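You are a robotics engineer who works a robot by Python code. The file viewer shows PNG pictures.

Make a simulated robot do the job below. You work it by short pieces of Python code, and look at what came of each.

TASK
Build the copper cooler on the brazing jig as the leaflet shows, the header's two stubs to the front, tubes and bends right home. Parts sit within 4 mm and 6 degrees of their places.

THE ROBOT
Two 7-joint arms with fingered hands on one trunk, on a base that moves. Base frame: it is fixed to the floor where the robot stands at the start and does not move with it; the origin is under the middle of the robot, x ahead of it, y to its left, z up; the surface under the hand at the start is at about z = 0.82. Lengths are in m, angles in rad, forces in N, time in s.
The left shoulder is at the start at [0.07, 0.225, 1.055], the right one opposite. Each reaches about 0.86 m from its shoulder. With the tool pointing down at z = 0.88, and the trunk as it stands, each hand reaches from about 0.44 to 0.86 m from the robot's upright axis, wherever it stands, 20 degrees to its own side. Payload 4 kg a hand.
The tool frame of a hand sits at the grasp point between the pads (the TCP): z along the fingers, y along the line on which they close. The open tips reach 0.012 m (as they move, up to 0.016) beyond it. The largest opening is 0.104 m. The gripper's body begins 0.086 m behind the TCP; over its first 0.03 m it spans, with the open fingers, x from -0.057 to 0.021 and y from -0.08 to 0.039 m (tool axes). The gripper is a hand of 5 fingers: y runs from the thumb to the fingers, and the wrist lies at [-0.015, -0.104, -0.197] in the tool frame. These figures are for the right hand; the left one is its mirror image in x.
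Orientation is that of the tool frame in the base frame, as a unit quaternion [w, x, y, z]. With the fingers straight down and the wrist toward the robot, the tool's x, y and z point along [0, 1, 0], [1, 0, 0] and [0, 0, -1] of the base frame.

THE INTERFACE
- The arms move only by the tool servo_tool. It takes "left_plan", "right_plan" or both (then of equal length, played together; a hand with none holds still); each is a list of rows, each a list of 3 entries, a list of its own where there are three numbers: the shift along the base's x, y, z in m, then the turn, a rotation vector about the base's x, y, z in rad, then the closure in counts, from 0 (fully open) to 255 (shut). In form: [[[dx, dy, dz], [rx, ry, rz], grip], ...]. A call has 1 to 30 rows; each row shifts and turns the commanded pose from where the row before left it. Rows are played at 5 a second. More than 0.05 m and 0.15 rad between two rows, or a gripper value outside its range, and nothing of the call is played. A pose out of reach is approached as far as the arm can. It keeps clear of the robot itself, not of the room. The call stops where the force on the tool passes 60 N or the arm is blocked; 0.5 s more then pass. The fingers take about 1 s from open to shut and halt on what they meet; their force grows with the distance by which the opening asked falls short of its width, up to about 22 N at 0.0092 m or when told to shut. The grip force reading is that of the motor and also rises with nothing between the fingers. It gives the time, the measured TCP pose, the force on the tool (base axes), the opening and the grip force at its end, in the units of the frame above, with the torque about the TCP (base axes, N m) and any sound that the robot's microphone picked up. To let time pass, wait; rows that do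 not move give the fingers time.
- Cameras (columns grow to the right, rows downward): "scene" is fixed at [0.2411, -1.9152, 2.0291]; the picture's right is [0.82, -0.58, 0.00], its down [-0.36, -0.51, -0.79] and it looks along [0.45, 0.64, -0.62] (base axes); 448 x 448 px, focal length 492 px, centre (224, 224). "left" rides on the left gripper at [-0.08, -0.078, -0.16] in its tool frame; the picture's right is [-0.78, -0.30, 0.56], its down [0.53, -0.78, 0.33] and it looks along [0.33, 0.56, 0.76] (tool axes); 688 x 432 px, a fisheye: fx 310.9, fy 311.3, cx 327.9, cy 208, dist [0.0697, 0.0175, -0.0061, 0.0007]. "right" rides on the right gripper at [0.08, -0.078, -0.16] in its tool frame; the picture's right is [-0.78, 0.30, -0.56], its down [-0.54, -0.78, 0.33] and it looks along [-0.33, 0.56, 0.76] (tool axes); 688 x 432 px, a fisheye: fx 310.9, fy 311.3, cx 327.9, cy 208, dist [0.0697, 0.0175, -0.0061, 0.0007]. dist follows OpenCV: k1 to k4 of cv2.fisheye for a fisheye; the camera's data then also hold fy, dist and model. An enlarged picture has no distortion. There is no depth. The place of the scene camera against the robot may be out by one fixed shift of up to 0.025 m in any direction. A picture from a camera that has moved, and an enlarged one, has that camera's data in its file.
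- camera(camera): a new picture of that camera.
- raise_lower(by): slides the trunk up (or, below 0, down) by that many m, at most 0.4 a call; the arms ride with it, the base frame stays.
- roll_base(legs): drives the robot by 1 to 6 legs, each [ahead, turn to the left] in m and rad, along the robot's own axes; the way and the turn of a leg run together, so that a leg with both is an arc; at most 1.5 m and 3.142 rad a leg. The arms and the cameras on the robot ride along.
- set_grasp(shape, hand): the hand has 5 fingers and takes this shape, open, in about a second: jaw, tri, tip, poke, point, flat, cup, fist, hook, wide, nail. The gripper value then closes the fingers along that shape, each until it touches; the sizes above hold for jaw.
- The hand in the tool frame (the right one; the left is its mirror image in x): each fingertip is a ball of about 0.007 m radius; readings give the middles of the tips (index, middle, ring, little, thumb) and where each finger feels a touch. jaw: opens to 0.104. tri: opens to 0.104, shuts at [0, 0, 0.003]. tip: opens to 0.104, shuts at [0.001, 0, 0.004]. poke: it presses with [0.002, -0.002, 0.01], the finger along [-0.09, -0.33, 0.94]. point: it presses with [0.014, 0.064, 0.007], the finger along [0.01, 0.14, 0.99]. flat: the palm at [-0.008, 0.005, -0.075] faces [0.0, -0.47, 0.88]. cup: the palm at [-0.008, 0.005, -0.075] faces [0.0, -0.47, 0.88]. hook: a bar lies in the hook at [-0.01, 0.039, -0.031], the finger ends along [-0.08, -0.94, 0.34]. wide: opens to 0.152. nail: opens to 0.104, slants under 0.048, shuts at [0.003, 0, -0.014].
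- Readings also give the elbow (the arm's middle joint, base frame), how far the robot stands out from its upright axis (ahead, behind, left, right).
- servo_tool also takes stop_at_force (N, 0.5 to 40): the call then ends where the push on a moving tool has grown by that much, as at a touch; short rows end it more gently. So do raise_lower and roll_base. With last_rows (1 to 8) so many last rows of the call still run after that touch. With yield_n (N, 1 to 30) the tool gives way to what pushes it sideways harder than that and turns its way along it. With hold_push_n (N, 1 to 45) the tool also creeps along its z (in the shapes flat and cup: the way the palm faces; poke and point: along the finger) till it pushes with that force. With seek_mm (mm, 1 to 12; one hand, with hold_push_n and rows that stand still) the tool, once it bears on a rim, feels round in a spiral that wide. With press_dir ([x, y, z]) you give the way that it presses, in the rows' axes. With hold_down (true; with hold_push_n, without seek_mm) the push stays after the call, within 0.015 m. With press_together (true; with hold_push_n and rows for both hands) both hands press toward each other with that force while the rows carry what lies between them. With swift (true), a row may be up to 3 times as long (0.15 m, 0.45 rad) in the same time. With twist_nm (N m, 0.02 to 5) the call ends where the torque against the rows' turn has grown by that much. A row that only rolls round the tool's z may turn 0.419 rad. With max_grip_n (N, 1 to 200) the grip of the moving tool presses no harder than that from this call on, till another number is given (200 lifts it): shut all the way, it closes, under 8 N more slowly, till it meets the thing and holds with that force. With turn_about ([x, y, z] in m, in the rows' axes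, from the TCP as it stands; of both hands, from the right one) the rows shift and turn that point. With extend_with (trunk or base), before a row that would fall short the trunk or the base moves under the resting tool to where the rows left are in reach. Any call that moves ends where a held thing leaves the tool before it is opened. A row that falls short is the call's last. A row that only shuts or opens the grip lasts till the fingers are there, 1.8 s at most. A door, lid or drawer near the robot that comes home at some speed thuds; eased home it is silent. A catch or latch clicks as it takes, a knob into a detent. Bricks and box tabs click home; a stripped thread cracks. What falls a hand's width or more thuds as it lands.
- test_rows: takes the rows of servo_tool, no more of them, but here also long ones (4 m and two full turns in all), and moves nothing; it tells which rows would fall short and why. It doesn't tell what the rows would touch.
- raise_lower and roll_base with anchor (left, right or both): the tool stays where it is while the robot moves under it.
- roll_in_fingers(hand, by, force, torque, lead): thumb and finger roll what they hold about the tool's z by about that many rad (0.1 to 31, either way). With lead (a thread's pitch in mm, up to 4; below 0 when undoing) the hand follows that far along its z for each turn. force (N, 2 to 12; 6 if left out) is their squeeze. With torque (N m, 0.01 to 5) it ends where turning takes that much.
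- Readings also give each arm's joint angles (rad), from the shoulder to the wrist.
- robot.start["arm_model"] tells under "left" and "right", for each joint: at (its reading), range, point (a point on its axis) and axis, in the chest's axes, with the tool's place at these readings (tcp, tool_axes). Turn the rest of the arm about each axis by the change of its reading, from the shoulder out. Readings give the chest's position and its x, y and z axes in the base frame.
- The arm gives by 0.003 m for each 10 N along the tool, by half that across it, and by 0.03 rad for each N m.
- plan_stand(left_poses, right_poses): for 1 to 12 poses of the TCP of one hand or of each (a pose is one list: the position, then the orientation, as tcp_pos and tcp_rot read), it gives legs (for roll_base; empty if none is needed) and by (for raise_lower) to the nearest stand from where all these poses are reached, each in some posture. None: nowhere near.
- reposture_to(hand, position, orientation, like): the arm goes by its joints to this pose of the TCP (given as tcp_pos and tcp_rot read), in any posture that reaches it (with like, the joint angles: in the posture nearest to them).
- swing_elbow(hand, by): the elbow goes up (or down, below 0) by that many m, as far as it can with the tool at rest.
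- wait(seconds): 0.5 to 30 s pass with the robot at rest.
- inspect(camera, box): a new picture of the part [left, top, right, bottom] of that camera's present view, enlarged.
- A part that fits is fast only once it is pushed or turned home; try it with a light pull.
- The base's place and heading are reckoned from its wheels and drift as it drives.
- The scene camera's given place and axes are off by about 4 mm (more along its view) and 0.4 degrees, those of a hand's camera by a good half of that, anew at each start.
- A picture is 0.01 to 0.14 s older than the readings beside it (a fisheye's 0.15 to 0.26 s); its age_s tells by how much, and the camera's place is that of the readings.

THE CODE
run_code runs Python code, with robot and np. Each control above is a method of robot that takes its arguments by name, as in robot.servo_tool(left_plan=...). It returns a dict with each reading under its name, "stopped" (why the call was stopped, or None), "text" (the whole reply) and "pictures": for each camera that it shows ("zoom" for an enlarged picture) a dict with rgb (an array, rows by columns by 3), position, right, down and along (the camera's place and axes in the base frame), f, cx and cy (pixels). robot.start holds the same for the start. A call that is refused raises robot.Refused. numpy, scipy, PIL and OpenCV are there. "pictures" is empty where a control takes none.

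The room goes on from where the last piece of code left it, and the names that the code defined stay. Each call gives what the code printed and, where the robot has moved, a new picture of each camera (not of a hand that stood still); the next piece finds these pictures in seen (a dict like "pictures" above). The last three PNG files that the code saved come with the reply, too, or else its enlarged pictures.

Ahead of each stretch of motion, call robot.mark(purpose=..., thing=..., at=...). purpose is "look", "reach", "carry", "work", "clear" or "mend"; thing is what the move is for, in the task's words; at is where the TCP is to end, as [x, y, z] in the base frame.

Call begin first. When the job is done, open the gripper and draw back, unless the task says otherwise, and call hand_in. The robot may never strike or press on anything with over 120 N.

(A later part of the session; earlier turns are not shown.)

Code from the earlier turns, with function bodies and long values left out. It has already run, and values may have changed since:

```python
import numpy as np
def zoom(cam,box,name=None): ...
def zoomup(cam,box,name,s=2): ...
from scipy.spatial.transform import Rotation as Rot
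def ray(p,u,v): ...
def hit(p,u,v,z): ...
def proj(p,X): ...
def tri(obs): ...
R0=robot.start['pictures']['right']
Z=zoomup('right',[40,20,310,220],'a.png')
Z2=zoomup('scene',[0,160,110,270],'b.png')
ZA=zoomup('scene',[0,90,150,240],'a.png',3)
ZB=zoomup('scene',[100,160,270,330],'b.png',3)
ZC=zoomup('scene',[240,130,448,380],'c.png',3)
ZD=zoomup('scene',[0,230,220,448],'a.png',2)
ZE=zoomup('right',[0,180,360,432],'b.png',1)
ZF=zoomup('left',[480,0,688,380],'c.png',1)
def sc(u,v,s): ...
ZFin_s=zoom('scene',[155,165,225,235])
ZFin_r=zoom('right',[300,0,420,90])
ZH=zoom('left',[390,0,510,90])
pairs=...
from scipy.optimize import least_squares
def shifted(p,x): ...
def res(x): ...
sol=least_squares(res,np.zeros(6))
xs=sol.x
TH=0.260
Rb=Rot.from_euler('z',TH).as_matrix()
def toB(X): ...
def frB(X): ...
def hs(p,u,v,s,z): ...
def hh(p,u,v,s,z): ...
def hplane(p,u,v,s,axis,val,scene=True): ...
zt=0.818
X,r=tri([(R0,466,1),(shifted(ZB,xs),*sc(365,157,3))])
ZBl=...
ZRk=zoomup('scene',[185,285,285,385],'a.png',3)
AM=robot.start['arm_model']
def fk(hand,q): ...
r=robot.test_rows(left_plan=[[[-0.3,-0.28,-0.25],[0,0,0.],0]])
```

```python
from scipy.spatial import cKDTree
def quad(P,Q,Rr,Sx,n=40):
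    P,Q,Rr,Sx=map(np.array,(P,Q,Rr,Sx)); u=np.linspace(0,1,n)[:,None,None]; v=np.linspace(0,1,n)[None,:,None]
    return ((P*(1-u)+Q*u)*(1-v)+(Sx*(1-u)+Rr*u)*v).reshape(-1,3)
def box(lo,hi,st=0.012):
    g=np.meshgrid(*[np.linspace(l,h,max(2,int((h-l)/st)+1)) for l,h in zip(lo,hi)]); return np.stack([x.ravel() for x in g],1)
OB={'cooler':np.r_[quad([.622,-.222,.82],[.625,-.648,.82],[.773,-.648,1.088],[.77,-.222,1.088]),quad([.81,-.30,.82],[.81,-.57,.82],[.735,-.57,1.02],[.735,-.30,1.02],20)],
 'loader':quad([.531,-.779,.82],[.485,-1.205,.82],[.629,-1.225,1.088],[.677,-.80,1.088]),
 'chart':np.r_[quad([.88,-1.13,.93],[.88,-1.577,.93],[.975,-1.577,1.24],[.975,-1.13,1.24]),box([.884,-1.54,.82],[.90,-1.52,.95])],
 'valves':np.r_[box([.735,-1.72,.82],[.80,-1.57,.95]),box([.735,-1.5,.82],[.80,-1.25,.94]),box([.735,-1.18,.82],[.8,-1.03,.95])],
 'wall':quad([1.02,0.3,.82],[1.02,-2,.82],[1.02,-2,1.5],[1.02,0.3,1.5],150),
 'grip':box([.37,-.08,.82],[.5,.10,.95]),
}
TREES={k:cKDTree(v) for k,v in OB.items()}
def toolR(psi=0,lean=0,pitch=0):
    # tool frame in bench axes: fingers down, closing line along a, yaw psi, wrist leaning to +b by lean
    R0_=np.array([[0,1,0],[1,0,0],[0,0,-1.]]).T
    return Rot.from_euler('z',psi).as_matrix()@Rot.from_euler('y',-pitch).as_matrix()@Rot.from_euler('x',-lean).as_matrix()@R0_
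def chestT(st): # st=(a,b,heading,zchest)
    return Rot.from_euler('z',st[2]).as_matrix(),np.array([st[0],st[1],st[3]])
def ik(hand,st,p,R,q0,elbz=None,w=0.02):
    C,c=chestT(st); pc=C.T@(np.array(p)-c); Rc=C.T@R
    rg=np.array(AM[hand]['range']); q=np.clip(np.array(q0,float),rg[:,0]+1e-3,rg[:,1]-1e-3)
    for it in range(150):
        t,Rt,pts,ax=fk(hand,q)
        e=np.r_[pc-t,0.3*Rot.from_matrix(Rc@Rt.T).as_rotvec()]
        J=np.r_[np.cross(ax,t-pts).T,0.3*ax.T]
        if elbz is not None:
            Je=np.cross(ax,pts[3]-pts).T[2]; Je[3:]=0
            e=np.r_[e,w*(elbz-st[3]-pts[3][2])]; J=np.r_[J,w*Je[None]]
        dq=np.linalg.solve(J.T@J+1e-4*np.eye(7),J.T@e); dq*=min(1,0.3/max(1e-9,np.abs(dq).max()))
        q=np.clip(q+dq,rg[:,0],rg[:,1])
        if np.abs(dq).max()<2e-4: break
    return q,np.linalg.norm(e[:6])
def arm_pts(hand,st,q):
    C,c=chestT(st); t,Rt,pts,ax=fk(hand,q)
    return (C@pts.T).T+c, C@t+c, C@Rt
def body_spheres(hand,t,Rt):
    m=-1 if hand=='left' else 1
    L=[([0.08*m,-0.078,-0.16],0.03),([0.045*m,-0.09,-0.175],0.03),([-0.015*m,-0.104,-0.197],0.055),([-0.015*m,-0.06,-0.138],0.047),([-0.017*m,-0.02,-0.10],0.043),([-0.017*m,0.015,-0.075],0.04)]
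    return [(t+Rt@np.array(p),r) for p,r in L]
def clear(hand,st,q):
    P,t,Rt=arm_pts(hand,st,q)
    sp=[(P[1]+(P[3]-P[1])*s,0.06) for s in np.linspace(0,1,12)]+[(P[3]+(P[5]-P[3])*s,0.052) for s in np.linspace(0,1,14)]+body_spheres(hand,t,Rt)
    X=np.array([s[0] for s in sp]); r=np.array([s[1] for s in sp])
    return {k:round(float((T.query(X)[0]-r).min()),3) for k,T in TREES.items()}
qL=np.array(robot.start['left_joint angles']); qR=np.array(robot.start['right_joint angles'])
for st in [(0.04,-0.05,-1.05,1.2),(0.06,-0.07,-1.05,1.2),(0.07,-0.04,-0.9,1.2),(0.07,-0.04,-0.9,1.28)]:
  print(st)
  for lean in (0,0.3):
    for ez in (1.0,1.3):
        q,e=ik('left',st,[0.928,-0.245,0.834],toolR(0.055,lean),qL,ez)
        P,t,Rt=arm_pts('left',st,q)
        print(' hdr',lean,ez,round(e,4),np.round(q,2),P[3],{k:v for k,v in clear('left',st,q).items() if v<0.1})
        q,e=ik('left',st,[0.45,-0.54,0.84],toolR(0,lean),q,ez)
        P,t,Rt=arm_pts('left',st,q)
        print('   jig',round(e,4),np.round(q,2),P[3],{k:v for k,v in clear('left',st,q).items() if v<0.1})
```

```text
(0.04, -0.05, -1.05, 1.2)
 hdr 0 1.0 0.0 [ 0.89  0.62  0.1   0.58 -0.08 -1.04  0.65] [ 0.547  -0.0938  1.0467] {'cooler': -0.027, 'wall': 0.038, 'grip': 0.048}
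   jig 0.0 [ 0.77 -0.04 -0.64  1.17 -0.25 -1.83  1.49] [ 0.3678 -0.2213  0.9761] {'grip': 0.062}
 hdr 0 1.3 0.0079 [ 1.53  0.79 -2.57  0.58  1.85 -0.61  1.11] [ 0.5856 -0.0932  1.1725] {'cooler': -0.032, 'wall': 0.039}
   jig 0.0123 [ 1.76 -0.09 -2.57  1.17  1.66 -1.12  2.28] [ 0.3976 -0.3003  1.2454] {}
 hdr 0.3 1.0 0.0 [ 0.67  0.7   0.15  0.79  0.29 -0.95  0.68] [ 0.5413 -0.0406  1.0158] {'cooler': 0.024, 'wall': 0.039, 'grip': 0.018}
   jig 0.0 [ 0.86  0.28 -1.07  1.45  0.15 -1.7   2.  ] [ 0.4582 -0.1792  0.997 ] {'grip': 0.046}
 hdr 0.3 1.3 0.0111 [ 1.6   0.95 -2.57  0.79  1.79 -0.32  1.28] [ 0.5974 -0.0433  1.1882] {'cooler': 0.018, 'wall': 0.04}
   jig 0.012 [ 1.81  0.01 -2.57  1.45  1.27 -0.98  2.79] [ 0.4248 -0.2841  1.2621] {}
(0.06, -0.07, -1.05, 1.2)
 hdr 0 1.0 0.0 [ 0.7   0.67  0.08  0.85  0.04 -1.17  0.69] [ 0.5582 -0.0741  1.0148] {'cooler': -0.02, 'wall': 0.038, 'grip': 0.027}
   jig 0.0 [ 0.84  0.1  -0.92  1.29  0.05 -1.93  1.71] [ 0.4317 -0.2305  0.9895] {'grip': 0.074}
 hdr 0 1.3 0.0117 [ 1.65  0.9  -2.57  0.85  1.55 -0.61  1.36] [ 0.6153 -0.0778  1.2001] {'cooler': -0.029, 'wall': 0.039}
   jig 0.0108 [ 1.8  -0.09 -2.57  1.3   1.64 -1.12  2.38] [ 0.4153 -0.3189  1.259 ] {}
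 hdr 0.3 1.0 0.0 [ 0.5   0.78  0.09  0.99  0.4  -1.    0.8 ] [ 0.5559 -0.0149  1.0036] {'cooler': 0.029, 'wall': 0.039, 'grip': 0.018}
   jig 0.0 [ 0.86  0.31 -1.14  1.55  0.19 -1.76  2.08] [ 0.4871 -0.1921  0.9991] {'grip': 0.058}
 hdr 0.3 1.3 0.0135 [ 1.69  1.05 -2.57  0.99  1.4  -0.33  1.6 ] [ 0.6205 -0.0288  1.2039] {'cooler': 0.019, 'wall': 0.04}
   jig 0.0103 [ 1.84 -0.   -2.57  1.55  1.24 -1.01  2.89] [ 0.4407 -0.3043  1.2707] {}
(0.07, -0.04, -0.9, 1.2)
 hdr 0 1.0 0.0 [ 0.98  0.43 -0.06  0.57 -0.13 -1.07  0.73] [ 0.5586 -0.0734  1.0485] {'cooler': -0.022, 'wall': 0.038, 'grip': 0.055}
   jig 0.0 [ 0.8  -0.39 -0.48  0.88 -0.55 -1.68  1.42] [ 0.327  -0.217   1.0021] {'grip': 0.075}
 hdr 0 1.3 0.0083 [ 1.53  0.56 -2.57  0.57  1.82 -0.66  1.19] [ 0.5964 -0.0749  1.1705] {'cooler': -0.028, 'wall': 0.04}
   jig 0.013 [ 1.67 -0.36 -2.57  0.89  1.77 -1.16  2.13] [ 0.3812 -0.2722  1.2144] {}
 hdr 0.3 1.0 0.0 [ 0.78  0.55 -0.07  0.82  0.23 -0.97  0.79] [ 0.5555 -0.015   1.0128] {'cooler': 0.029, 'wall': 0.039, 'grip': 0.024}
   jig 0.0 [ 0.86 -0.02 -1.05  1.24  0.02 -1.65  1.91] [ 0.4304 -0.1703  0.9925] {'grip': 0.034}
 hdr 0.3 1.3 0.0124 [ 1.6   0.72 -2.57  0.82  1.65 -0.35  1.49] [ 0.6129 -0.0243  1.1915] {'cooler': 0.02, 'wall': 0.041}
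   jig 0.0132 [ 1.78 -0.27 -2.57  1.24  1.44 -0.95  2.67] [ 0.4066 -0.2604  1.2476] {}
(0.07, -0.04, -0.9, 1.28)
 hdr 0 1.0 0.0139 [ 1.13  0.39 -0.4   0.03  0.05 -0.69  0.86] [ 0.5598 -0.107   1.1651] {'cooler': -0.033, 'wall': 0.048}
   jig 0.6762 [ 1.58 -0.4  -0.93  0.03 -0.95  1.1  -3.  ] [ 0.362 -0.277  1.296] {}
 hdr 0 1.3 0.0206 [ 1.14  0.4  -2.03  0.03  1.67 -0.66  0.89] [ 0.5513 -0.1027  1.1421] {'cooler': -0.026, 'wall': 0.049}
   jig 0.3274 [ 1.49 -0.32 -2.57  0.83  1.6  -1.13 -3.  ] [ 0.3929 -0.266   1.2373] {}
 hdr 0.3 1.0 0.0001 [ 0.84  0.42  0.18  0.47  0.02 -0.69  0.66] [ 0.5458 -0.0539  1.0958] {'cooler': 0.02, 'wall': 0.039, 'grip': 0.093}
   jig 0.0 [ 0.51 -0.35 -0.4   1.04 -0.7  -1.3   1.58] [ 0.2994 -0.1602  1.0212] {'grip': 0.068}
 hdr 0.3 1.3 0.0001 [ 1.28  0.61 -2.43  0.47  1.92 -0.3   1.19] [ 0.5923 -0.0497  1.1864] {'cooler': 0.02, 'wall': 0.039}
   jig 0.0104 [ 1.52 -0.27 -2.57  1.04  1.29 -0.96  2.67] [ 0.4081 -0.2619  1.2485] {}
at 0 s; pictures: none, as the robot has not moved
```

```python
import itertools,time
def geo_arm(hand,st,p,R,sw):
    # quick two-link model; sw=0 elbow down, pi/2 outward, pi up
    C,c=chestT(st); m=1 if hand=='left' else -1
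    Sx=c+C@np.array([0.07,0.225*m,0]); W=np.array(p)+R@np.array([0.015*m,-0.104,-0.197])
    d=np.linalg.norm(W-Sx); l1,l2=0.33,0.311
    if d>0.63: return None
    u=(W-Sx)/d; x=(d*d+l1*l1-l2*l2)/(2*d); h=np.sqrt(l1*l1-x*x)
    dn=np.array([0,0,-1.]); dn-=u*(dn@u); dn/=np.linalg.norm(dn); out=np.cross(dn,u)*(-m)
    E=Sx+u*x+h*(np.cos(sw)*dn+np.sin(sw)*out)
    return Sx,E,W,d
def qclear(hand,g,p,R):
    Sx,E,W,d=g
    sp=[(Sx+(E-Sx)*s,0.06) for s in np.linspace(0,1,8)]+[(E+(W-E)*s,0.052) for s in np.linspace(0,1,14)]+body_spheres(hand,np.array(p),R)
    X=np.array([s[0] for s in sp]); r=np.array([s[1] for s in sp])
    return min((T.query(X)[0]-r).min() for k,T in TREES.items() if k!='wall')
print('header')
for st in [(0.06,-0.03,-1.15,1.2),(0.1,-0.03,-1.15,1.2),(0.1,-0.03,-1.3,1.2),(0.12,-0.03,-1.15,1.22),(0.09,0.05,-1.3,1.2),(0.14,-0.03,-1.15,1.25)]:
    R=toolR(0.055,0.28); p=[0.928,-0.245,0.836]
    gs=[geo_arm('left',st,p,R,s) for s in (0,0.5,1,1.5,2)]
    if gs[0] is None: print(st,'far'); continue
    print(st,round(gs[0][3],3),[round(qclear('left',g,p,R),3) for g in gs],gs[3][1])
print('fins')
for hand in('right','left'):
  m=1 if hand=='left' else -1
  for sa in (0.3,0.36,0.42):
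    for sb in (-0.6,-0.7,-0.8,-0.9):
      for zs in (1.25,1.33,1.41):
        st=(sa-0.07,sb-0.225*m,0,zs); R=toolR(); p=[0.935,-0.756,0.838]
        gs=[geo_arm(hand,st,p,R,s) for s in (0,0.5,1,1.5,2,2.5)]
        if gs[0] is None: continue
        print(hand,sa,sb,zs,round(gs[0][3],3),[round(float(qclear(hand,g,p,R)),3) for g in gs])
```

```text
header
(0.06, -0.03, -1.15, 1.2) 0.584 [np.float64(-0.017), np.float64(0.012), np.float64(0.029), np.float64(0.03), np.float64(0.028)] [0.6063 0.03   1.0985]
(0.1, -0.03, -1.15, 1.2) 0.549 [np.float64(-0.023), np.float64(0.004), np.float64(0.031), np.float64(0.031), np.float64(0.031)] [0.6408 0.0607 1.0959]
(0.1, -0.03, -1.3, 1.2) 0.537 [np.float64(-0.03), np.float64(-0.005), np.float64(0.031), np.float64(0.031), np.float64(0.03)] [0.6342 0.0559 1.0951]
(0.12, -0.03, -1.15, 1.22) 0.538 [np.float64(-0.022), np.float64(0.013), np.float64(0.031), np.float64(0.031), np.float64(0.031)] [0.6553 0.0679 1.105 ]
(0.09, 0.05, -1.3, 1.2) 0.572 [np.float64(-0.014), np.float64(0.018), np.float64(0.031), np.float64(0.031), np.float64(0.031)] [0.6388 0.0587 1.0976]
(0.14, -0.03, -1.15, 1.25) 0.533 [np.float64(-0.019), np.float64(0.026), np.float64(0.031), np.float64(0.031), np.float64(0.031)] [0.6681 0.0708 1.1193]
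fins
right 0.3 -0.6 1.25 0.598 [0.028, -0.003, -0.027, -0.037, -0.019, 0.01]
right 0.3 -0.7 1.25 0.577 [-0.003, -0.043, -0.043, -0.043, -0.014, 0.014]
right 0.3 -0.7 1.33 0.612 [-0.003, -0.027, -0.045, -0.03, -0.005, 0.016]
right 0.3 -0.8 1.25 0.574 [-0.039, -0.043, -0.045, -0.044, -0.003, 0.022]
right 0.3 -0.8 1.33 0.608 [-0.033, -0.046, -0.044, -0.023, 0.002, 0.02]
right 0.3 -0.9 1.25 0.587 [-0.047, -0.048, -0.046, -0.037, 0.001, 0.022]
right 0.3 -0.9 1.33 0.621 [-0.047, -0.041, -0.04, -0.018, 0.002, 0.015]
right 0.36 -0.6 1.25 0.545 [0.028, -0.012, -0.04, -0.049, -0.01, 0.026]
right 0.36 -0.6 1.33 0.581 [0.032, -0.002, -0.03, -0.031, 0.003, 0.033]
right 0.36 -0.6 1.41 0.626 [0.028, 0.013, 0.005, 0.008, 0.02, 0.036]
right 0.36 -0.7 1.25 0.523 [0.0, -0.043, -0.046, -0.047, 0.006, 0.039]
right 0.36 -0.7 1.33 0.56 [0.0, -0.039, -0.044, -0.025, 0.016, 0.043]
right 0.36 -0.7 1.41 0.606 [0.001, -0.026, -0.03, -0.005, 0.02, 0.04]
right 0.36 -0.8 1.25 0.519 [-0.044, -0.045, -0.046, -0.035, 0.022, 0.051]
right 0.36 -0.8 1.33 0.557 [-0.036, -0.049, -0.047, -0.014, 0.03, 0.053]
right 0.36 -0.8 1.41 0.603 [-0.032, -0.047, -0.025, 0.003, 0.03, 0.046]
right 0.36 -0.9 1.25 0.534 [-0.046, -0.044, -0.046, -0.022, 0.035, 0.055]
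right 0.36 -0.9 1.33 0.571 [-0.046, -0.044, -0.045, -0.001, 0.039, 0.055]
right 0.36 -0.9 1.41 0.616 [-0.044, -0.032, -0.014, 0.011, 0.033, 0.043]
right 0.42 -0.6 1.25 0.494 [0.017, -0.016, -0.047, -0.042, 0.002, 0.043]
right 0.42 -0.6 1.33 0.534 [0.026, -0.005, -0.043, -0.032, 0.015, 0.051]
right 0.42 -0.6 1.41 0.582 [0.033, 0.005, -0.021, -0.008, 0.024, 0.053]
right 0.42 -0.7 1.25 0.469 [0.005, -0.045, -0.047, -0.044, 0.023, 0.06]
right 0.42 -0.7 1.33 0.511 [0.004, -0.045, -0.048, -0.021, 0.033, 0.064]
right 0.42 -0.7 1.41 0.561 [0.003, -0.036, -0.038, -0.0, 0.038, 0.064]
right 0.42 -0.8 1.25 0.465 [-0.046, -0.044, -0.047, -0.025, 0.048, 0.073]
right 0.42 -0.8 1.33 0.507 [-0.041, -0.043, -0.049, -0.001, 0.054, 0.076]
right 0.42 -0.8 1.41 0.557 [-0.036, -0.044, -0.03, 0.016, 0.054, 0.073]
right 0.42 -0.9 1.25 0.481 [-0.045, -0.052, -0.044, -0.006, 0.067, 0.08]
right 0.42 -0.9 1.33 0.522 [-0.044, -0.046, -0.048, 0.022, 0.068, 0.08]
right 0.42 -0.9 1.41 0.571 [-0.044, -0.049, -0.015, 0.032, 0.064, 0.075]
left 0.3 -0.6 1.25 0.59 [0.014, -0.008, -0.022, -0.025, -0.017, 0.0]
left 0.3 -0.6 1.33 0.624 [0.019, 0.008, -0.0, -0.003, 0.001, 0.01]
left 0.3 -0.7 1.25 0.574 [0.016, 0.01, -0.007, -0.012, -0.006, 0.011]
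left 0.3 -0.7 1.33 0.609 [0.018, 0.02, 0.01, 0.006, 0.009, 0.019]
left 0.3 -0.8 1.25 0.576 [-0.019, 0.023, 0.015, 0.008, 0.012, 0.024]
left 0.3 -0.8 1.33 0.61 [-0.013, 0.013, 0.027, 0.022, 0.024, 0.032]
left 0.3 -0.9 1.25 0.595 [-0.049, -0.016, 0.012, 0.026, 0.029, 0.029]
left 0.3 -0.9 1.33 0.628 [-0.039, -0.023, -0.008, 0.003, 0.011, 0.015]
left 0.36 -0.6 1.25 0.537 [0.008, -0.026, -0.043, -0.048, -0.035, -0.002]
left 0.36 -0.6 1.33 0.573 [0.013, -0.012, -0.028, -0.033, -0.021, 0.006]
left 0.36 -0.6 1.41 0.618 [0.017, 0.005, -0.004, -0.008, -0.001, 0.012]
left 0.36 -0.7 1.25 0.519 [0.017, -0.003, -0.026, -0.033, -0.025, 0.007]
left 0.36 -0.7 1.33 0.557 [0.019, 0.008, -0.011, -0.019, -0.012, 0.013]
left 0.36 -0.7 1.41 0.603 [0.021, 0.019, 0.008, 0.002, 0.007, 0.021]
left 0.36 -0.8 1.25 0.521 [-0.027, 0.023, -0.001, -0.01, -0.005, 0.016]
left 0.36 -0.8 1.33 0.559 [-0.02, 0.025, 0.012, 0.003, 0.006, 0.022]
left 0.36 -0.8 1.41 0.605 [-0.013, 0.015, 0.026, 0.019, 0.021, 0.032]
left 0.36 -0.9 1.25 0.542 [-0.046, -0.009, 0.027, 0.017, 0.018, 0.031]
left 0.36 -0.9 1.33 0.578 [-0.045, -0.013, 0.018, 0.027, 0.027, 0.037]
left 0.36 -0.9 1.41 0.623 [-0.035, -0.018, 0.002, 0.02, 0.033, 0.041]
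left 0.42 -0.6 1.25 0.485 [-0.0, -0.043, -0.048, -0.047, -0.025, 0.007]
left 0.42 -0.6 1.33 0.525 [0.006, -0.026, -0.046, -0.048, -0.018, 0.013]
left 0.42 -0.6 1.41 0.574 [0.012, -0.012, -0.029, -0.032, -0.009, 0.016]
left 0.42 -0.7 1.25 0.466 [0.019, -0.016, -0.039, -0.05, -0.03, 0.01]
left 0.42 -0.7 1.33 0.508 [0.021, -0.002, -0.027, -0.038, -0.018, 0.016]
left 0.42 -0.7 1.41 0.558 [0.022, 0.01, -0.01, -0.02, -0.004, 0.021]
left 0.42 -0.8 1.25 0.468 [-0.035, 0.017, -0.012, -0.024, -0.019, 0.014]
left 0.42 -0.8 1.33 0.509 [-0.025, 0.026, 0.001, -0.012, -0.008, 0.02]
left 0.42 -0.8 1.41 0.559 [-0.018, 0.024, 0.014, 0.003, 0.007, 0.026]
left 0.42 -0.9 1.25 0.49 [-0.046, -0.009, 0.02, 0.007, 0.007, 0.025]
left 0.42 -0.9 1.33 0.53 [-0.044, -0.013, 0.028, 0.015, 0.014, 0.03]
left 0.42 -0.9 1.41 0.579 [-0.044, -0.017, 0.016, 0.028, 0.026, 0.038]
at 0 s; pictures: none, as the robot has not moved
```

```python
for n,(u,v,z) in dict(b1=(226,200,0.05),b2=(200,135,0.05),b3=(210,255,0.05),wheel=(205,272,0.1),wheel2=(110,378,0.1),top1=(172,215,0.28),top2=(100,345,0.28),top3=(60,103,0.28),top4=(0,445,0.28)).items():
    X=hit(ZE,u,v,z); print(n,X,np.hypot(*X[:2]))
pz=zoomup('left',[560,330,688,432],'a.png',1)
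pz2=zoomup('right',[0,280,60,432],'b.png',1)
for st in [(0.11,-0.03,-1.15,1.33),(0.11,-0.03,-1.3,1.33),(0.1,-0.03,-1.4,1.3)]:
    for ez in (1.05,1.15,1.25):
        q,e=ik('left',st,[0.928,-0.245,0.836],toolR(0.055,0.28),qL,ez)
        P,t,Rt=arm_pts('left',st,q)
        print(st,' hdr',ez,round(e,4),np.round(q,2),P[3],{k:v for k,v in clear('left',st,q).items() if v<0.1})
        for z in (0.97,0.845):
            q,e=ik('left',st,[0.45,-0.54,z],toolR(0,0.28),q,ez)
            P,t,Rt=arm_pts('left',st,q)
            print('   jig',round(e,4),np.round(q,2),P[3],{k:v for k,v in clear('left',st,q).items() if v<0.1})
```

```text
b1 [ 0.1734 -0.1778  0.05  ] 0.24831497808390973
b2 [ 0.2635 -0.0545  0.05  ] 0.26905588475269
b3 [ 0.0858 -0.2273  0.05  ] 0.24298118649245246
wheel [ 0.0736 -0.2522  0.1   ] 0.26274862013637684
wheel2 [-0.0707 -0.2553  0.1   ] 0.2649406754336628
top1 [ 0.1752 -0.2013  0.28  ] 0.26684957779823953
top2 [ 0.0292 -0.2565  0.28  ] 0.2581527630793097
top3 [0.2642 0.0096 0.28  ] 0.26441781414033216
top4 [-0.0616 -0.2545  0.28  ] 0.26188336328260253
(0.11, -0.03, -1.15, 1.33)  hdr 1.05 0.0 [ 0.36  0.52  0.43  0.89  0.09 -0.79  0.74] [ 0.5494 -0.0384  1.0736] {'cooler': 0.02, 'wall': 0.039, 'grip': 0.073}
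   jig 0.0 [ 0.43 -0.31 -0.24  1.48 -0.79 -1.59  1.39] [ 0.3074 -0.18    1.054 ] {'grip': 0.097}
   jig 0.0 [ 0.37 -0.3  -0.18  1.16 -0.84 -1.28  1.61] [ 0.3058 -0.1633  1.0442] {'grip': 0.081}
(0.11, -0.03, -1.15, 1.33)  hdr 1.15 0.0 [ 0.4   0.94 -0.54  0.89  0.54 -0.64  1.39] [0.6199 0.0185 1.149 ] {'cooler': 0.028, 'wall': 0.039}
   jig 0.0 [ 0.95  0.28 -1.24  1.48  0.29 -1.81  2.21] [ 0.5208 -0.2147  1.1492] {}
   jig 0.0 [ 0.99  0.21 -1.62  1.16  0.42 -1.46  2.46] [ 0.5009 -0.2298  1.1492] {}
(0.11, -0.03, -1.15, 1.33)  hdr 1.25 0.0 [ 0.94  1.08 -1.72  0.89  0.79 -0.43  1.91] [ 0.6573 -0.0127  1.2249] {'cooler': 0.025, 'wall': 0.039}
   jig 0.0 [ 1.33  0.31 -1.78  1.48  0.74 -1.62  2.55] [ 0.5446 -0.2519  1.2493] {}
   jig 0.0 [ 1.37  0.05 -2.34  1.16  0.99 -1.18  2.8 ] [ 0.4766 -0.2936  1.249 ] {}
(0.11, -0.03, -1.3, 1.33)  hdr 1.05 0.0 [ 0.15  0.6   0.6   0.98  0.19 -0.8   0.75] [ 0.549  -0.0378  1.0694] {'cooler': 0.02, 'wall': 0.039, 'grip': 0.069}
   jig 0.0 [ 0.36 -0.32 -0.03  1.63 -0.87 -1.56  1.29] [ 0.2781 -0.189   1.0443] {}
   jig 0.0017 [ 0.3  -0.4   0.17  1.34 -1.01 -1.17  1.45] [ 0.2533 -0.1749  1.0441] {}
(0.11, -0.03, -1.3, 1.33)  hdr 1.15 0.0 [ 0.02  1.03 -0.21  0.98  0.57 -0.62  1.42] [0.6225 0.0156 1.1574] {'cooler': 0.028, 'wall': 0.039}
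   jig 0.0 [ 0.9   0.49 -1.19  1.63  0.32 -1.86  2.29] [ 0.5428 -0.2313  1.1492] {}
   jig 0.0 [ 0.95  0.42 -1.57  1.34  0.42 -1.53  2.54] [ 0.5254 -0.2475  1.1492] {}
(0.11, -0.03, -1.3, 1.33)  hdr 1.25 0.0 [ 0.6   1.27 -1.39  0.98  0.71 -0.4   1.99] [ 0.6618 -0.0209  1.2349] {'cooler': 0.023, 'wall': 0.039}
   jig 0.0 [ 1.31  0.52 -1.75  1.63  0.73 -1.67  2.62] [ 0.5643 -0.2716  1.2494] {}
   jig 0.0 [ 1.36  0.28 -2.27  1.34  0.89 -1.26  2.89] [ 0.5028 -0.3165  1.2492] {}
(0.1, -0.03, -1.4, 1.3)  hdr 1.05 0.0 [-0.18  0.84  0.47  1.05  0.48 -0.78  1.04] [0.5792 0.0028 1.088 ] {'cooler': 0.027, 'wall': 0.039, 'grip': 0.099}
   jig 0.0 [ 0.56  0.41 -0.61  1.77 -0.08 -1.99  1.88] [ 0.4835 -0.2142  1.0485] {}
   jig 0.0 [ 0.54  0.47 -0.88  1.52  0.02 -1.69  2.18] [ 0.497  -0.2006  1.049 ] {'grip': 0.096}
(0.1, -0.03, -1.4, 1.3)  hdr 1.15 0.0 [ 0.1   1.41 -0.91  1.05  0.77 -0.39  1.95] [ 0.6554 -0.0248  1.2329] {'cooler': 0.023, 'wall': 0.039}
   jig 0.0 [ 0.95  0.68 -1.2   1.77  0.45 -1.91  2.36] [ 0.561  -0.2474  1.1493] {}
   jig 0.0 [ 1.01  0.61 -1.6   1.52  0.5  -1.57  2.61] [ 0.5453 -0.2651  1.1493] {}
(0.1, -0.03, -1.4, 1.3)  hdr 1.25 0.0 [ 0.61  1.44 -1.55  1.05  0.75 -0.33  2.13] [ 0.6596 -0.0421  1.2478] {'cooler': 0.02, 'wall': 0.039}
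   jig 0.0 [ 1.39  0.7  -1.79  1.77  0.8  -1.69  2.66] [ 0.5736 -0.2824  1.2494] {}
   jig 0.0 [ 1.45  0.46 -2.29  1.52  0.89 -1.3   2.94] [ 0.5162 -0.3315  1.2492] {}
at 0 s; pictures: a.png, b.png
```

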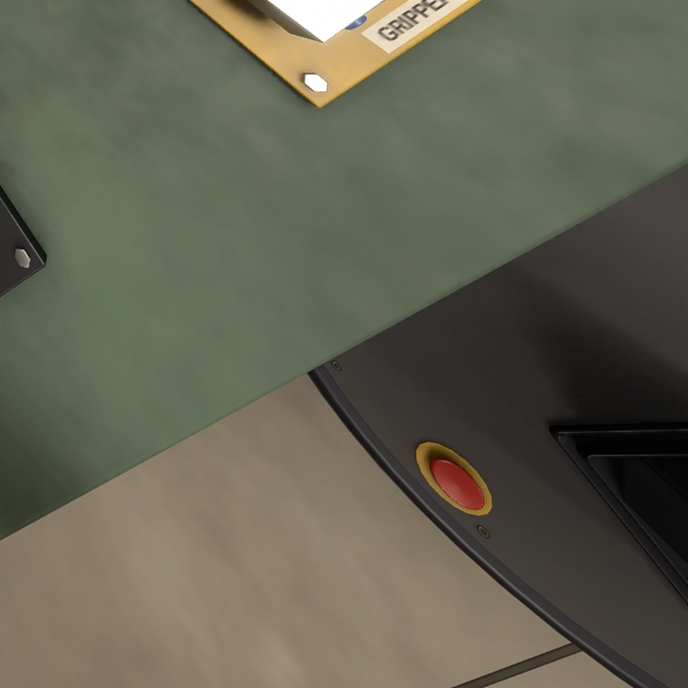

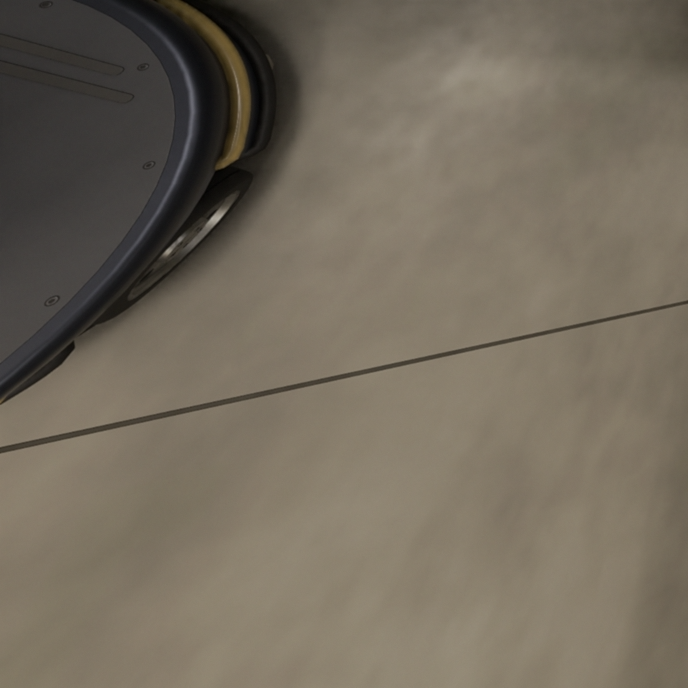

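```python
W={'yaw':TH,'t':np.zeros(3)}   # odometry = Rz(yaw)*bench + t
def RW(): return Rot.from_euler('z',W['yaw']).as_matrix()
def toB(X): return RW().T@(np.array(X)-W['t'])
def frB(X): return RW()@np.array(X)+W['t']
ST={'r':robot.start}
def quatR(q): return Rot.from_quat([q[1],q[2],q[3],q[0]]).as_matrix()
def pose(hand='left',r=None):
    r=r or ST['r']; return toB(r[hand+'_tcp_pos']), RW().T@quatR(r[hand+'_tcp_rot'])
def stand(r=None):
    r=r or ST['r']; x,y,h=r['robot x, y, heading']; p=toB([x,y,0]); return (p[0],p[1],h-W['yaw'],r['chest position'][2])
def upd(r,show=True,hand='left'):
    ST['r']={**ST['r'],**r}
    if show:
        rr=ST['r']; p,R=pose(hand)
        print('t',rr['clock'],'stop:',r.get('stopped'),'| tcp',p,'F',rr[hand+'_contact_force'],'T',rr[hand+'_wrist_torque'],'open',rr[hand+'_opening'],'grip',rr[hand+'_finger_force'])
        print('   stand',np.round(stand(),3),'elbow',toB(rr[hand+'_elbow']),'q',rr[hand+'_joint angles'],{k:v for k,v in clear(hand,stand(),rr[hand+'_joint angles']).items() if v<0.08})
        extra=[l for l in r.get('text','').split('\n') if l and not any(l.startswith(s) for s in('left_','right_','clock','trunk travel','robot x','stands out','chest'))]
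        if extra: print('   ',extra)
    return r
robot.mark(purpose='reach',thing='header',at=list(frB([0.928,-0.245,0.836])))
r=upd(robot.raise_lower(by=0.25))
r=upd(robot.set_grasp(shape='tri',hand='left')); print(r['left_fingertips'])
r=upd(robot.roll_base(legs=[[0.10,0],[0,-1.04]]))
print(r['text'])
```

```text
t 3.7 stop: None | tcp [0.5904 0.139  1.3345] F [-0.3, -0.2, 0.7] T [-0.03, 0.01, 0.0] open 0.1038 grip 0.1
   stand [-0.001  0.    -0.263  1.304] elbow [0.4168 0.3544 1.2851] q [1.428, 0.785, -0.565, 1.787, 1.087, -2.012, 0.614] {}
t 4.6 stop: None | tcp [0.5907 0.1391 1.3352] F [0.1, 0.1, -0.7] T [-0.01, -0.01, -0.03] open 0.102 grip 0.0
   stand [-0.001  0.    -0.263  1.305] elbow [0.4168 0.3544 1.2851] q [1.428, 0.785, -0.565, 1.785, 1.087, -2.012, 0.614] {}
[[-0.0085, 0.0589, 0.0028], [0.0098, 0.0583, 0.0039], [0.0253, -0.0068, -0.0503], [0.0369, -0.0089, -0.0551], [-0.0001, -0.059, 0.0019]]
t 8.8 stop: None | tcp [ 0.5221 -0.4628  1.335 ] F [-1.2, -0.2, -0.2] T [0.01, 0.03, 0.0] open 0.102 grip 0.1
   stand [ 0.096 -0.025 -1.296  1.305] elbow [ 0.6201 -0.204   1.2891] q [1.429, 0.785, -0.564, 1.784, 1.087, -2.012, 0.613] {}
clock: 8.8
left_tcp_pos: [0.6235, -0.313, 1.335]
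left_tcp_rot: [0.001, 0.964, 0.266, 0.001]
left_contact_force: [-1.2, -0.2, -0.2]
left_wrist_torque: [0.01, 0.03, 0.0]
left_opening: 0.102
left_finger_force: 0.1
left_shape: tri
left_fingertips: [[-0.0085, 0.0589, 0.0028], [0.0098, 0.0583, 0.0039], [0.0245, -0.0073, -0.0553], [0.0361, -0.0095, -0.0623], [-0.0005, -0.0601, 0.0011]]
left_joint angles: [1.429, 0.785, -0.564, 1.784, 1.087, -2.012, 0.613]
left_elbow: [0.6517, -0.0377, 1.2891]
right_tcp_pos: [-0.1574, -0.6563, 1.252]
right_tcp_rot: [0.0, 0.964, 0.266, 0.0]
right_contact_force: [0.0, -0.2, 0.2]
right_wrist_torque: [-0.03, -0.01, 0.01]
right_opening: 0.1035
right_finger_force: 0.1
right_shape: jaw
right_fingertips: [[0.0058, 0.0593, 0.0026], [-0.0107, 0.0591, 0.0039], [-0.0277, 0.0589, 0.0001], [-0.0431, 0.0569, -0.0185], [-0.0004, -0.0591, 0.0014]]
right_joint angles: [1.183, 1.735, -0.799, 1.681, 1.688, -1.302, -0.009]
right_elbow: [-0.3508, -0.3148, 1.3307]
trunk travel left (down, up): [-0.8, 0.14]
robot x, y, heading: [0.0994, 0.0002, -1.036]
stands out: [0.611, 0.27, 0.531, 0.626]
chest position: [0.1031, -0.0016, 1.3049]
chest axes: [[0.5128, -0.8585, -0.0001], [0.8585, 0.5128, 0.0003], [-0.0003, -0.0002, 1.0]]
at 9 s; pictures: scene, right, left
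```

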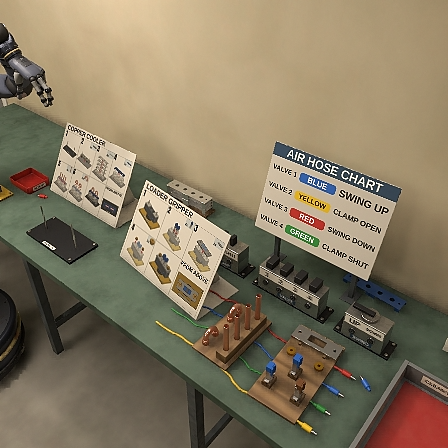

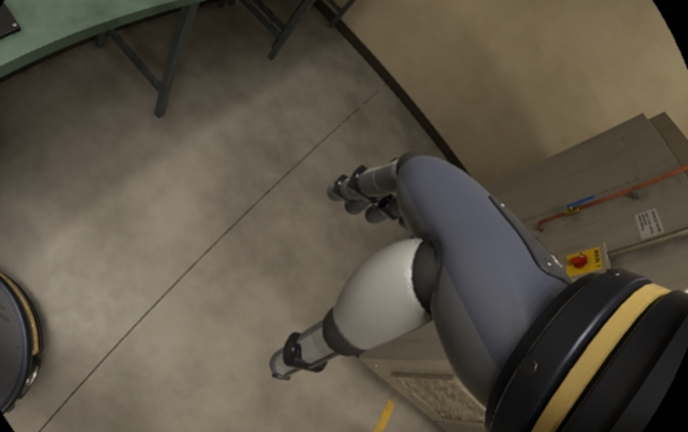

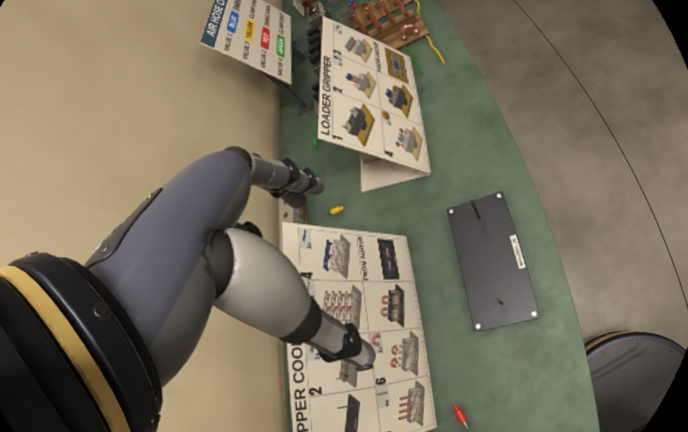

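```python
L1=seen['left'];R1=seen['right']
print('cabinet',[hh(R1,u,v,1,0) for u,v in [(360,360),(440,425),(320,5),(460,168)]], 'legs',[hh(R1,u,v,1,0) for u,v in [(160,116),(271,57),(332,26)]])
J1=zoomup('left',[415,180,575,340],'a.png',2)
O1=zoomup('left',[180,0,460,260],'b.png',2)
print(toB(J1['position']))
```

```text
cabinet [array([-1.2701, -1.09  ,  0.    ]), array([-2.1358, -1.0998,  0.    ]), array([ 0.751, -3.281,  0.   ]), array([-1.3783, -3.3089,  0.    ])] legs [array([ 0.4052, -1.247 ,  0.    ]), array([ 0.4262, -2.1984,  0.    ]), array([ 0.4895, -3.1596,  0.    ])]
[ 0.4217 -0.4093  1.4957]
at 9 s; pictures: a.png, b.png
```

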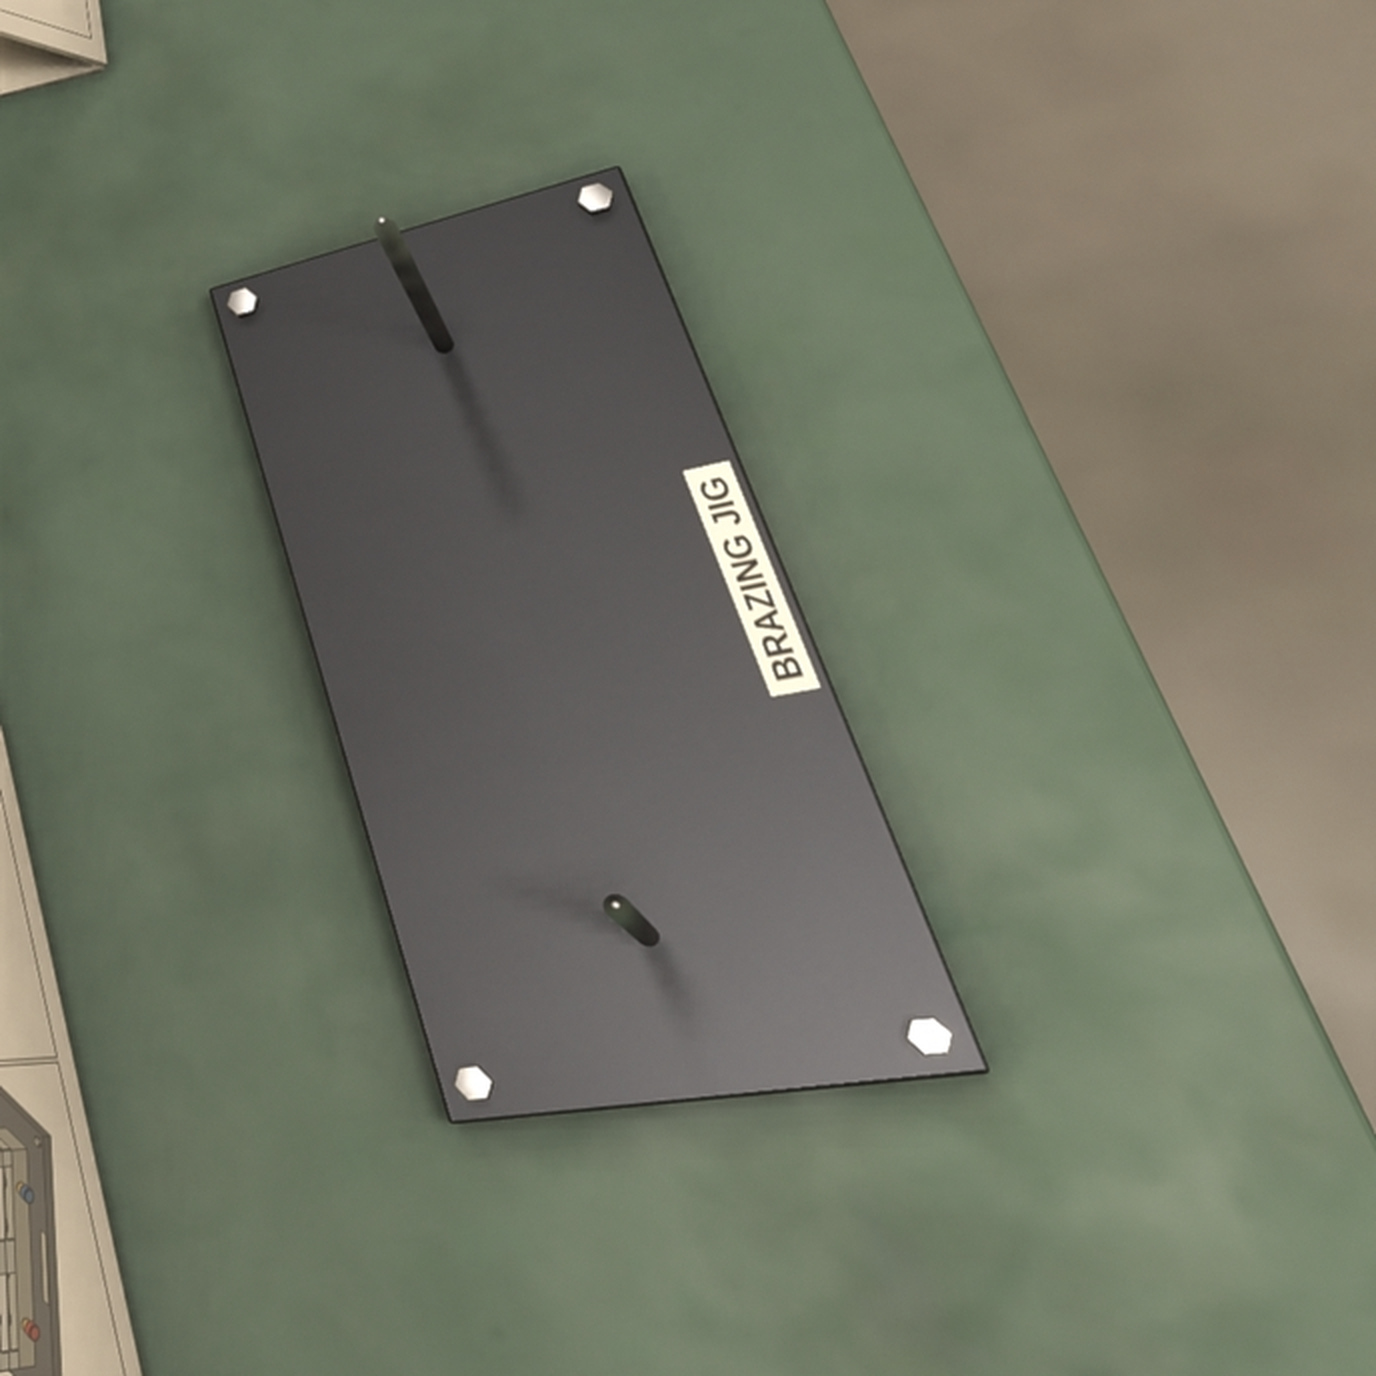

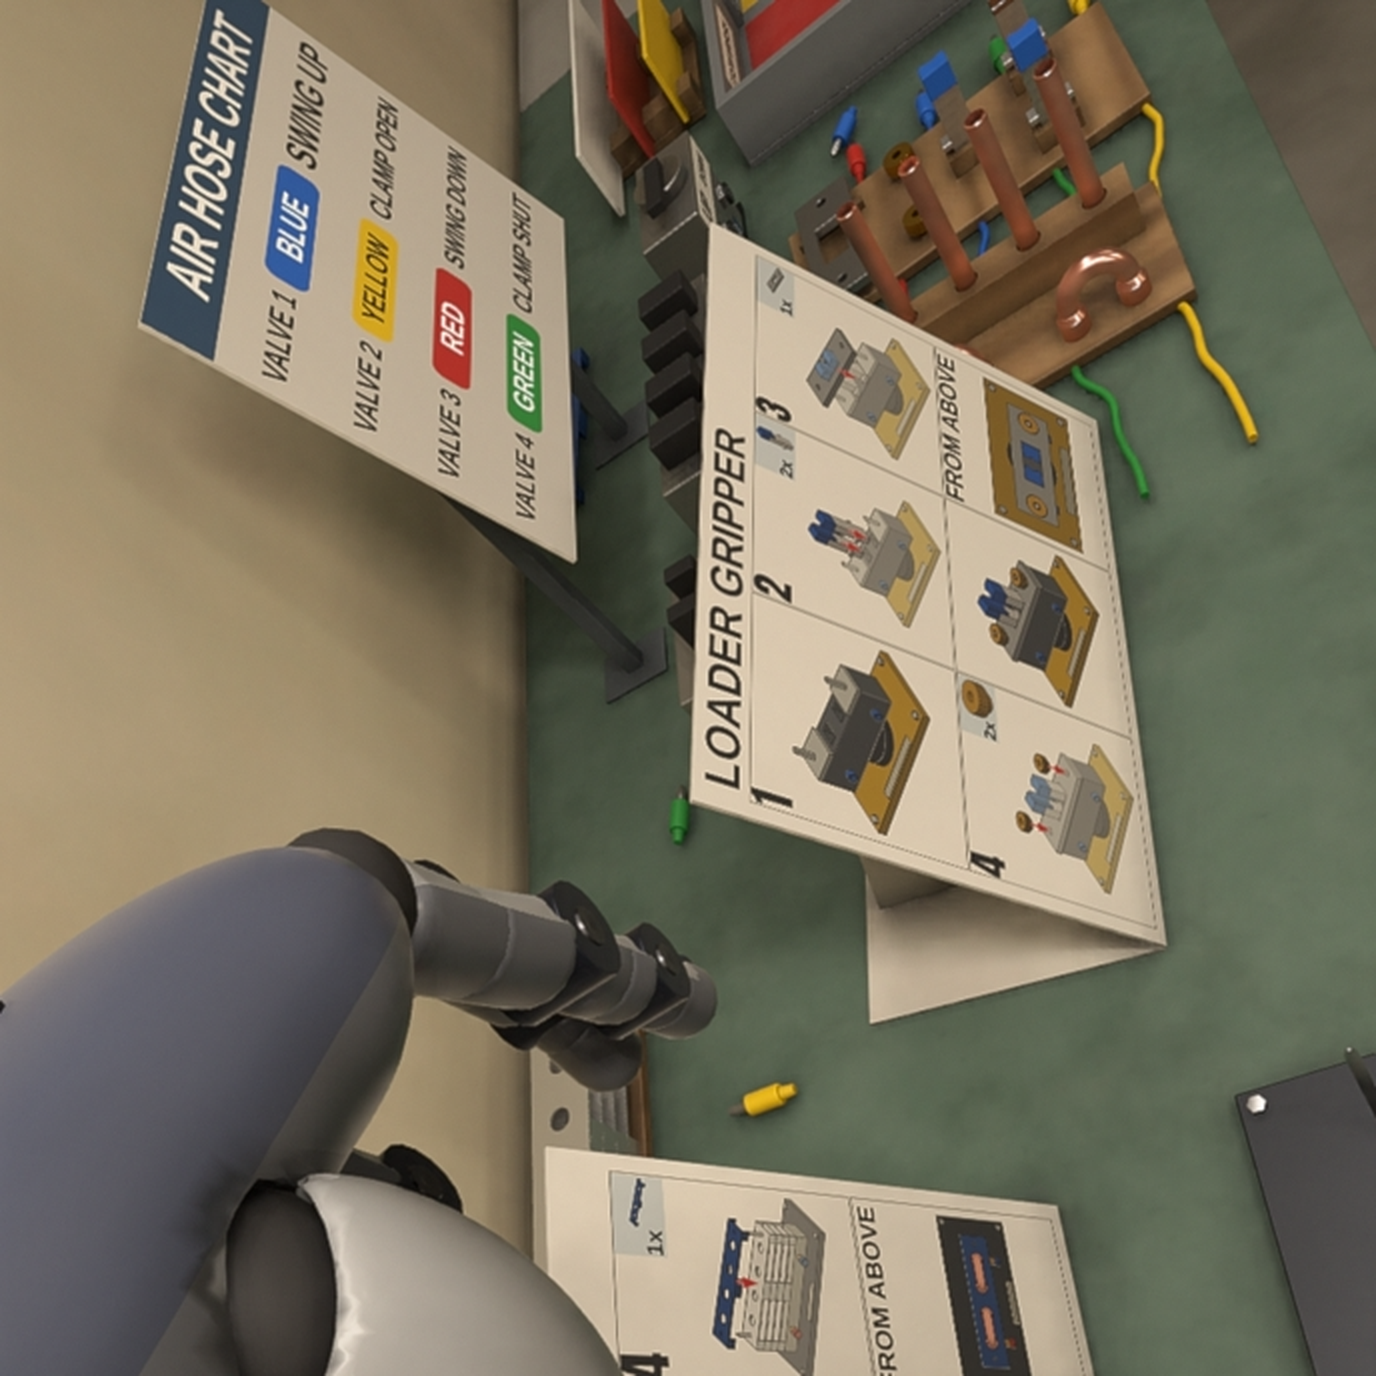

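```python
for n,(u,v,z) in dict(pinL=(615.5,905,0.9355),pinLb=(650,938,0.826),pinR=(381.5,220,0.9444),pinRb=(444,345,0.826),FL=(929,1036,0.83),BL=(473,1083,0.83),BR=(242,301,0.83),FR=(595,197,0.83)).items():
    print(n,hh(J1,u,v,2,z))
def triB(lst):
    X,r=tri([((shifted(p,xs) if abs(p['position'][2]-2.0291)<1e-3 else p),*sc(u,v,s)) for p,u,v,s in lst]); return toB(X),np.round(r,4)
print('pinL',triB([(J1,615.5,905,2),(Z,539,355,2),(Z2,331,371,2)]))
print('pinR',triB([(J1,381.5,220,2),(Z,1327,757,2),(Z2,578,518,2)]))
print('FL',triB([(J1,929,1036,2),(Z,308,769,2),(Z2,240,578,2)]))
print('BR',triB([(J1,242,301,2),(Z,1284,861,2),(Z2,767,682,2)]))
for n,a,b in [('t1',(1045,68),(556,553)),('t2',(976,120),(708,409)),('t3',(910,169),(853,273)),('t4',(847,213),(993,143)),('t1b',(1090,196),(552,857)),('bendA',(1131,292),(277,786)),('bendB',(1075,328),(408,664))]:
    print(n,triB([(O1,*a,2),(ZRk,*b,3)]))
for n,a,b in [('TL',(139,324),(419,60)),('BL',(576,561),(306,511)),('BR',(563,217),(913,811))]:
    print('chart',n,triB([(O1,*a,2),(ZC,*b,3)]))
print('loader TL',triB([(O1,691,802,2),(ZB,365,157,3)]),'TR',triB([(O1,710,224,2),(ZB,1035,600,3)]),'BL',triB([(O1,1166,945,2),(ZB,157,758,3)]))
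print('cooler TR',triB([(O1,546,1147,2),(ZA,1226,581,3)]))
print('white board',hh(O1,620,214,2,0.83),hplane(O1,578,155,2,1,-1.89,False))
```

```text
pinL [ 0.4525 -0.458   0.9355]
pinLb [ 0.4527 -0.4576  0.826 ]
pinR [ 0.4543 -0.6438  0.9444]
pinRb [ 0.4551 -0.6451  0.826 ]
FL [ 0.3971 -0.4254  0.83  ]
BL [ 0.5086 -0.4243  0.83  ]
BR [ 0.5111 -0.6782  0.83  ]
FR [ 0.3996 -0.679   0.83  ]
pinL (array([ 0.4483, -0.4523,  0.9401]), array([0.0065, 0.0053, 0.0015]))
pinR (array([ 0.451 , -0.6379,  0.946 ]), array([0.0057, 0.0038, 0.0026]))
FL (array([ 0.3928, -0.4199,  0.835 ]), array([0.007 , 0.0061, 0.0013]))
BR (array([ 0.5065, -0.6707,  0.8341]), array([0.0066, 0.0043, 0.0029]))
t1 (array([ 0.4389, -1.367 ,  0.9635]), array([0.006, 0.006]))
t2 (array([ 0.4896, -1.3662,  0.9628]), array([0.0054, 0.0054]))
t3 (array([ 0.5404, -1.3658,  0.9621]), array([0.0053, 0.0053]))
t4 (array([ 0.5906, -1.3661,  0.9625]), array([0.0053, 0.0053]))
t1b (array([ 0.4398, -1.3685,  0.866 ]), array([0.0082, 0.0082]))
bendA (array([ 0.435 , -1.2938,  0.8343]), array([0.0089, 0.0089]))
bendB (array([ 0.4786, -1.2935,  0.834 ]), array([0.0074, 0.0074]))
chart TL (array([ 0.9251, -1.1642,  1.268 ]), array([0.0036, 0.0036]))
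chart BL (array([ 0.8329, -1.1664,  0.9817]), array([0.0039, 0.0039]))
chart BR (array([ 0.836 , -1.5912,  0.9823]), array([0.0052, 0.0052]))
loader TL (array([ 0.6801, -0.8   ,  1.0885]), array([0.0037, 0.0037])) TR (array([ 0.6353, -1.2196,  1.0874]), array([0.0052, 0.0052])) BL (array([ 0.5309, -0.7869,  0.8263]), array([0.0046, 0.0046]))
cooler TR (array([ 0.7736, -0.6484,  1.0892]), array([0.0024, 0.0024]))
white board [ 0.8881 -1.8747  0.83  ] [ 0.8922 -1.89    0.8949]
at 9 s; pictures: none, as the robot has not moved
```

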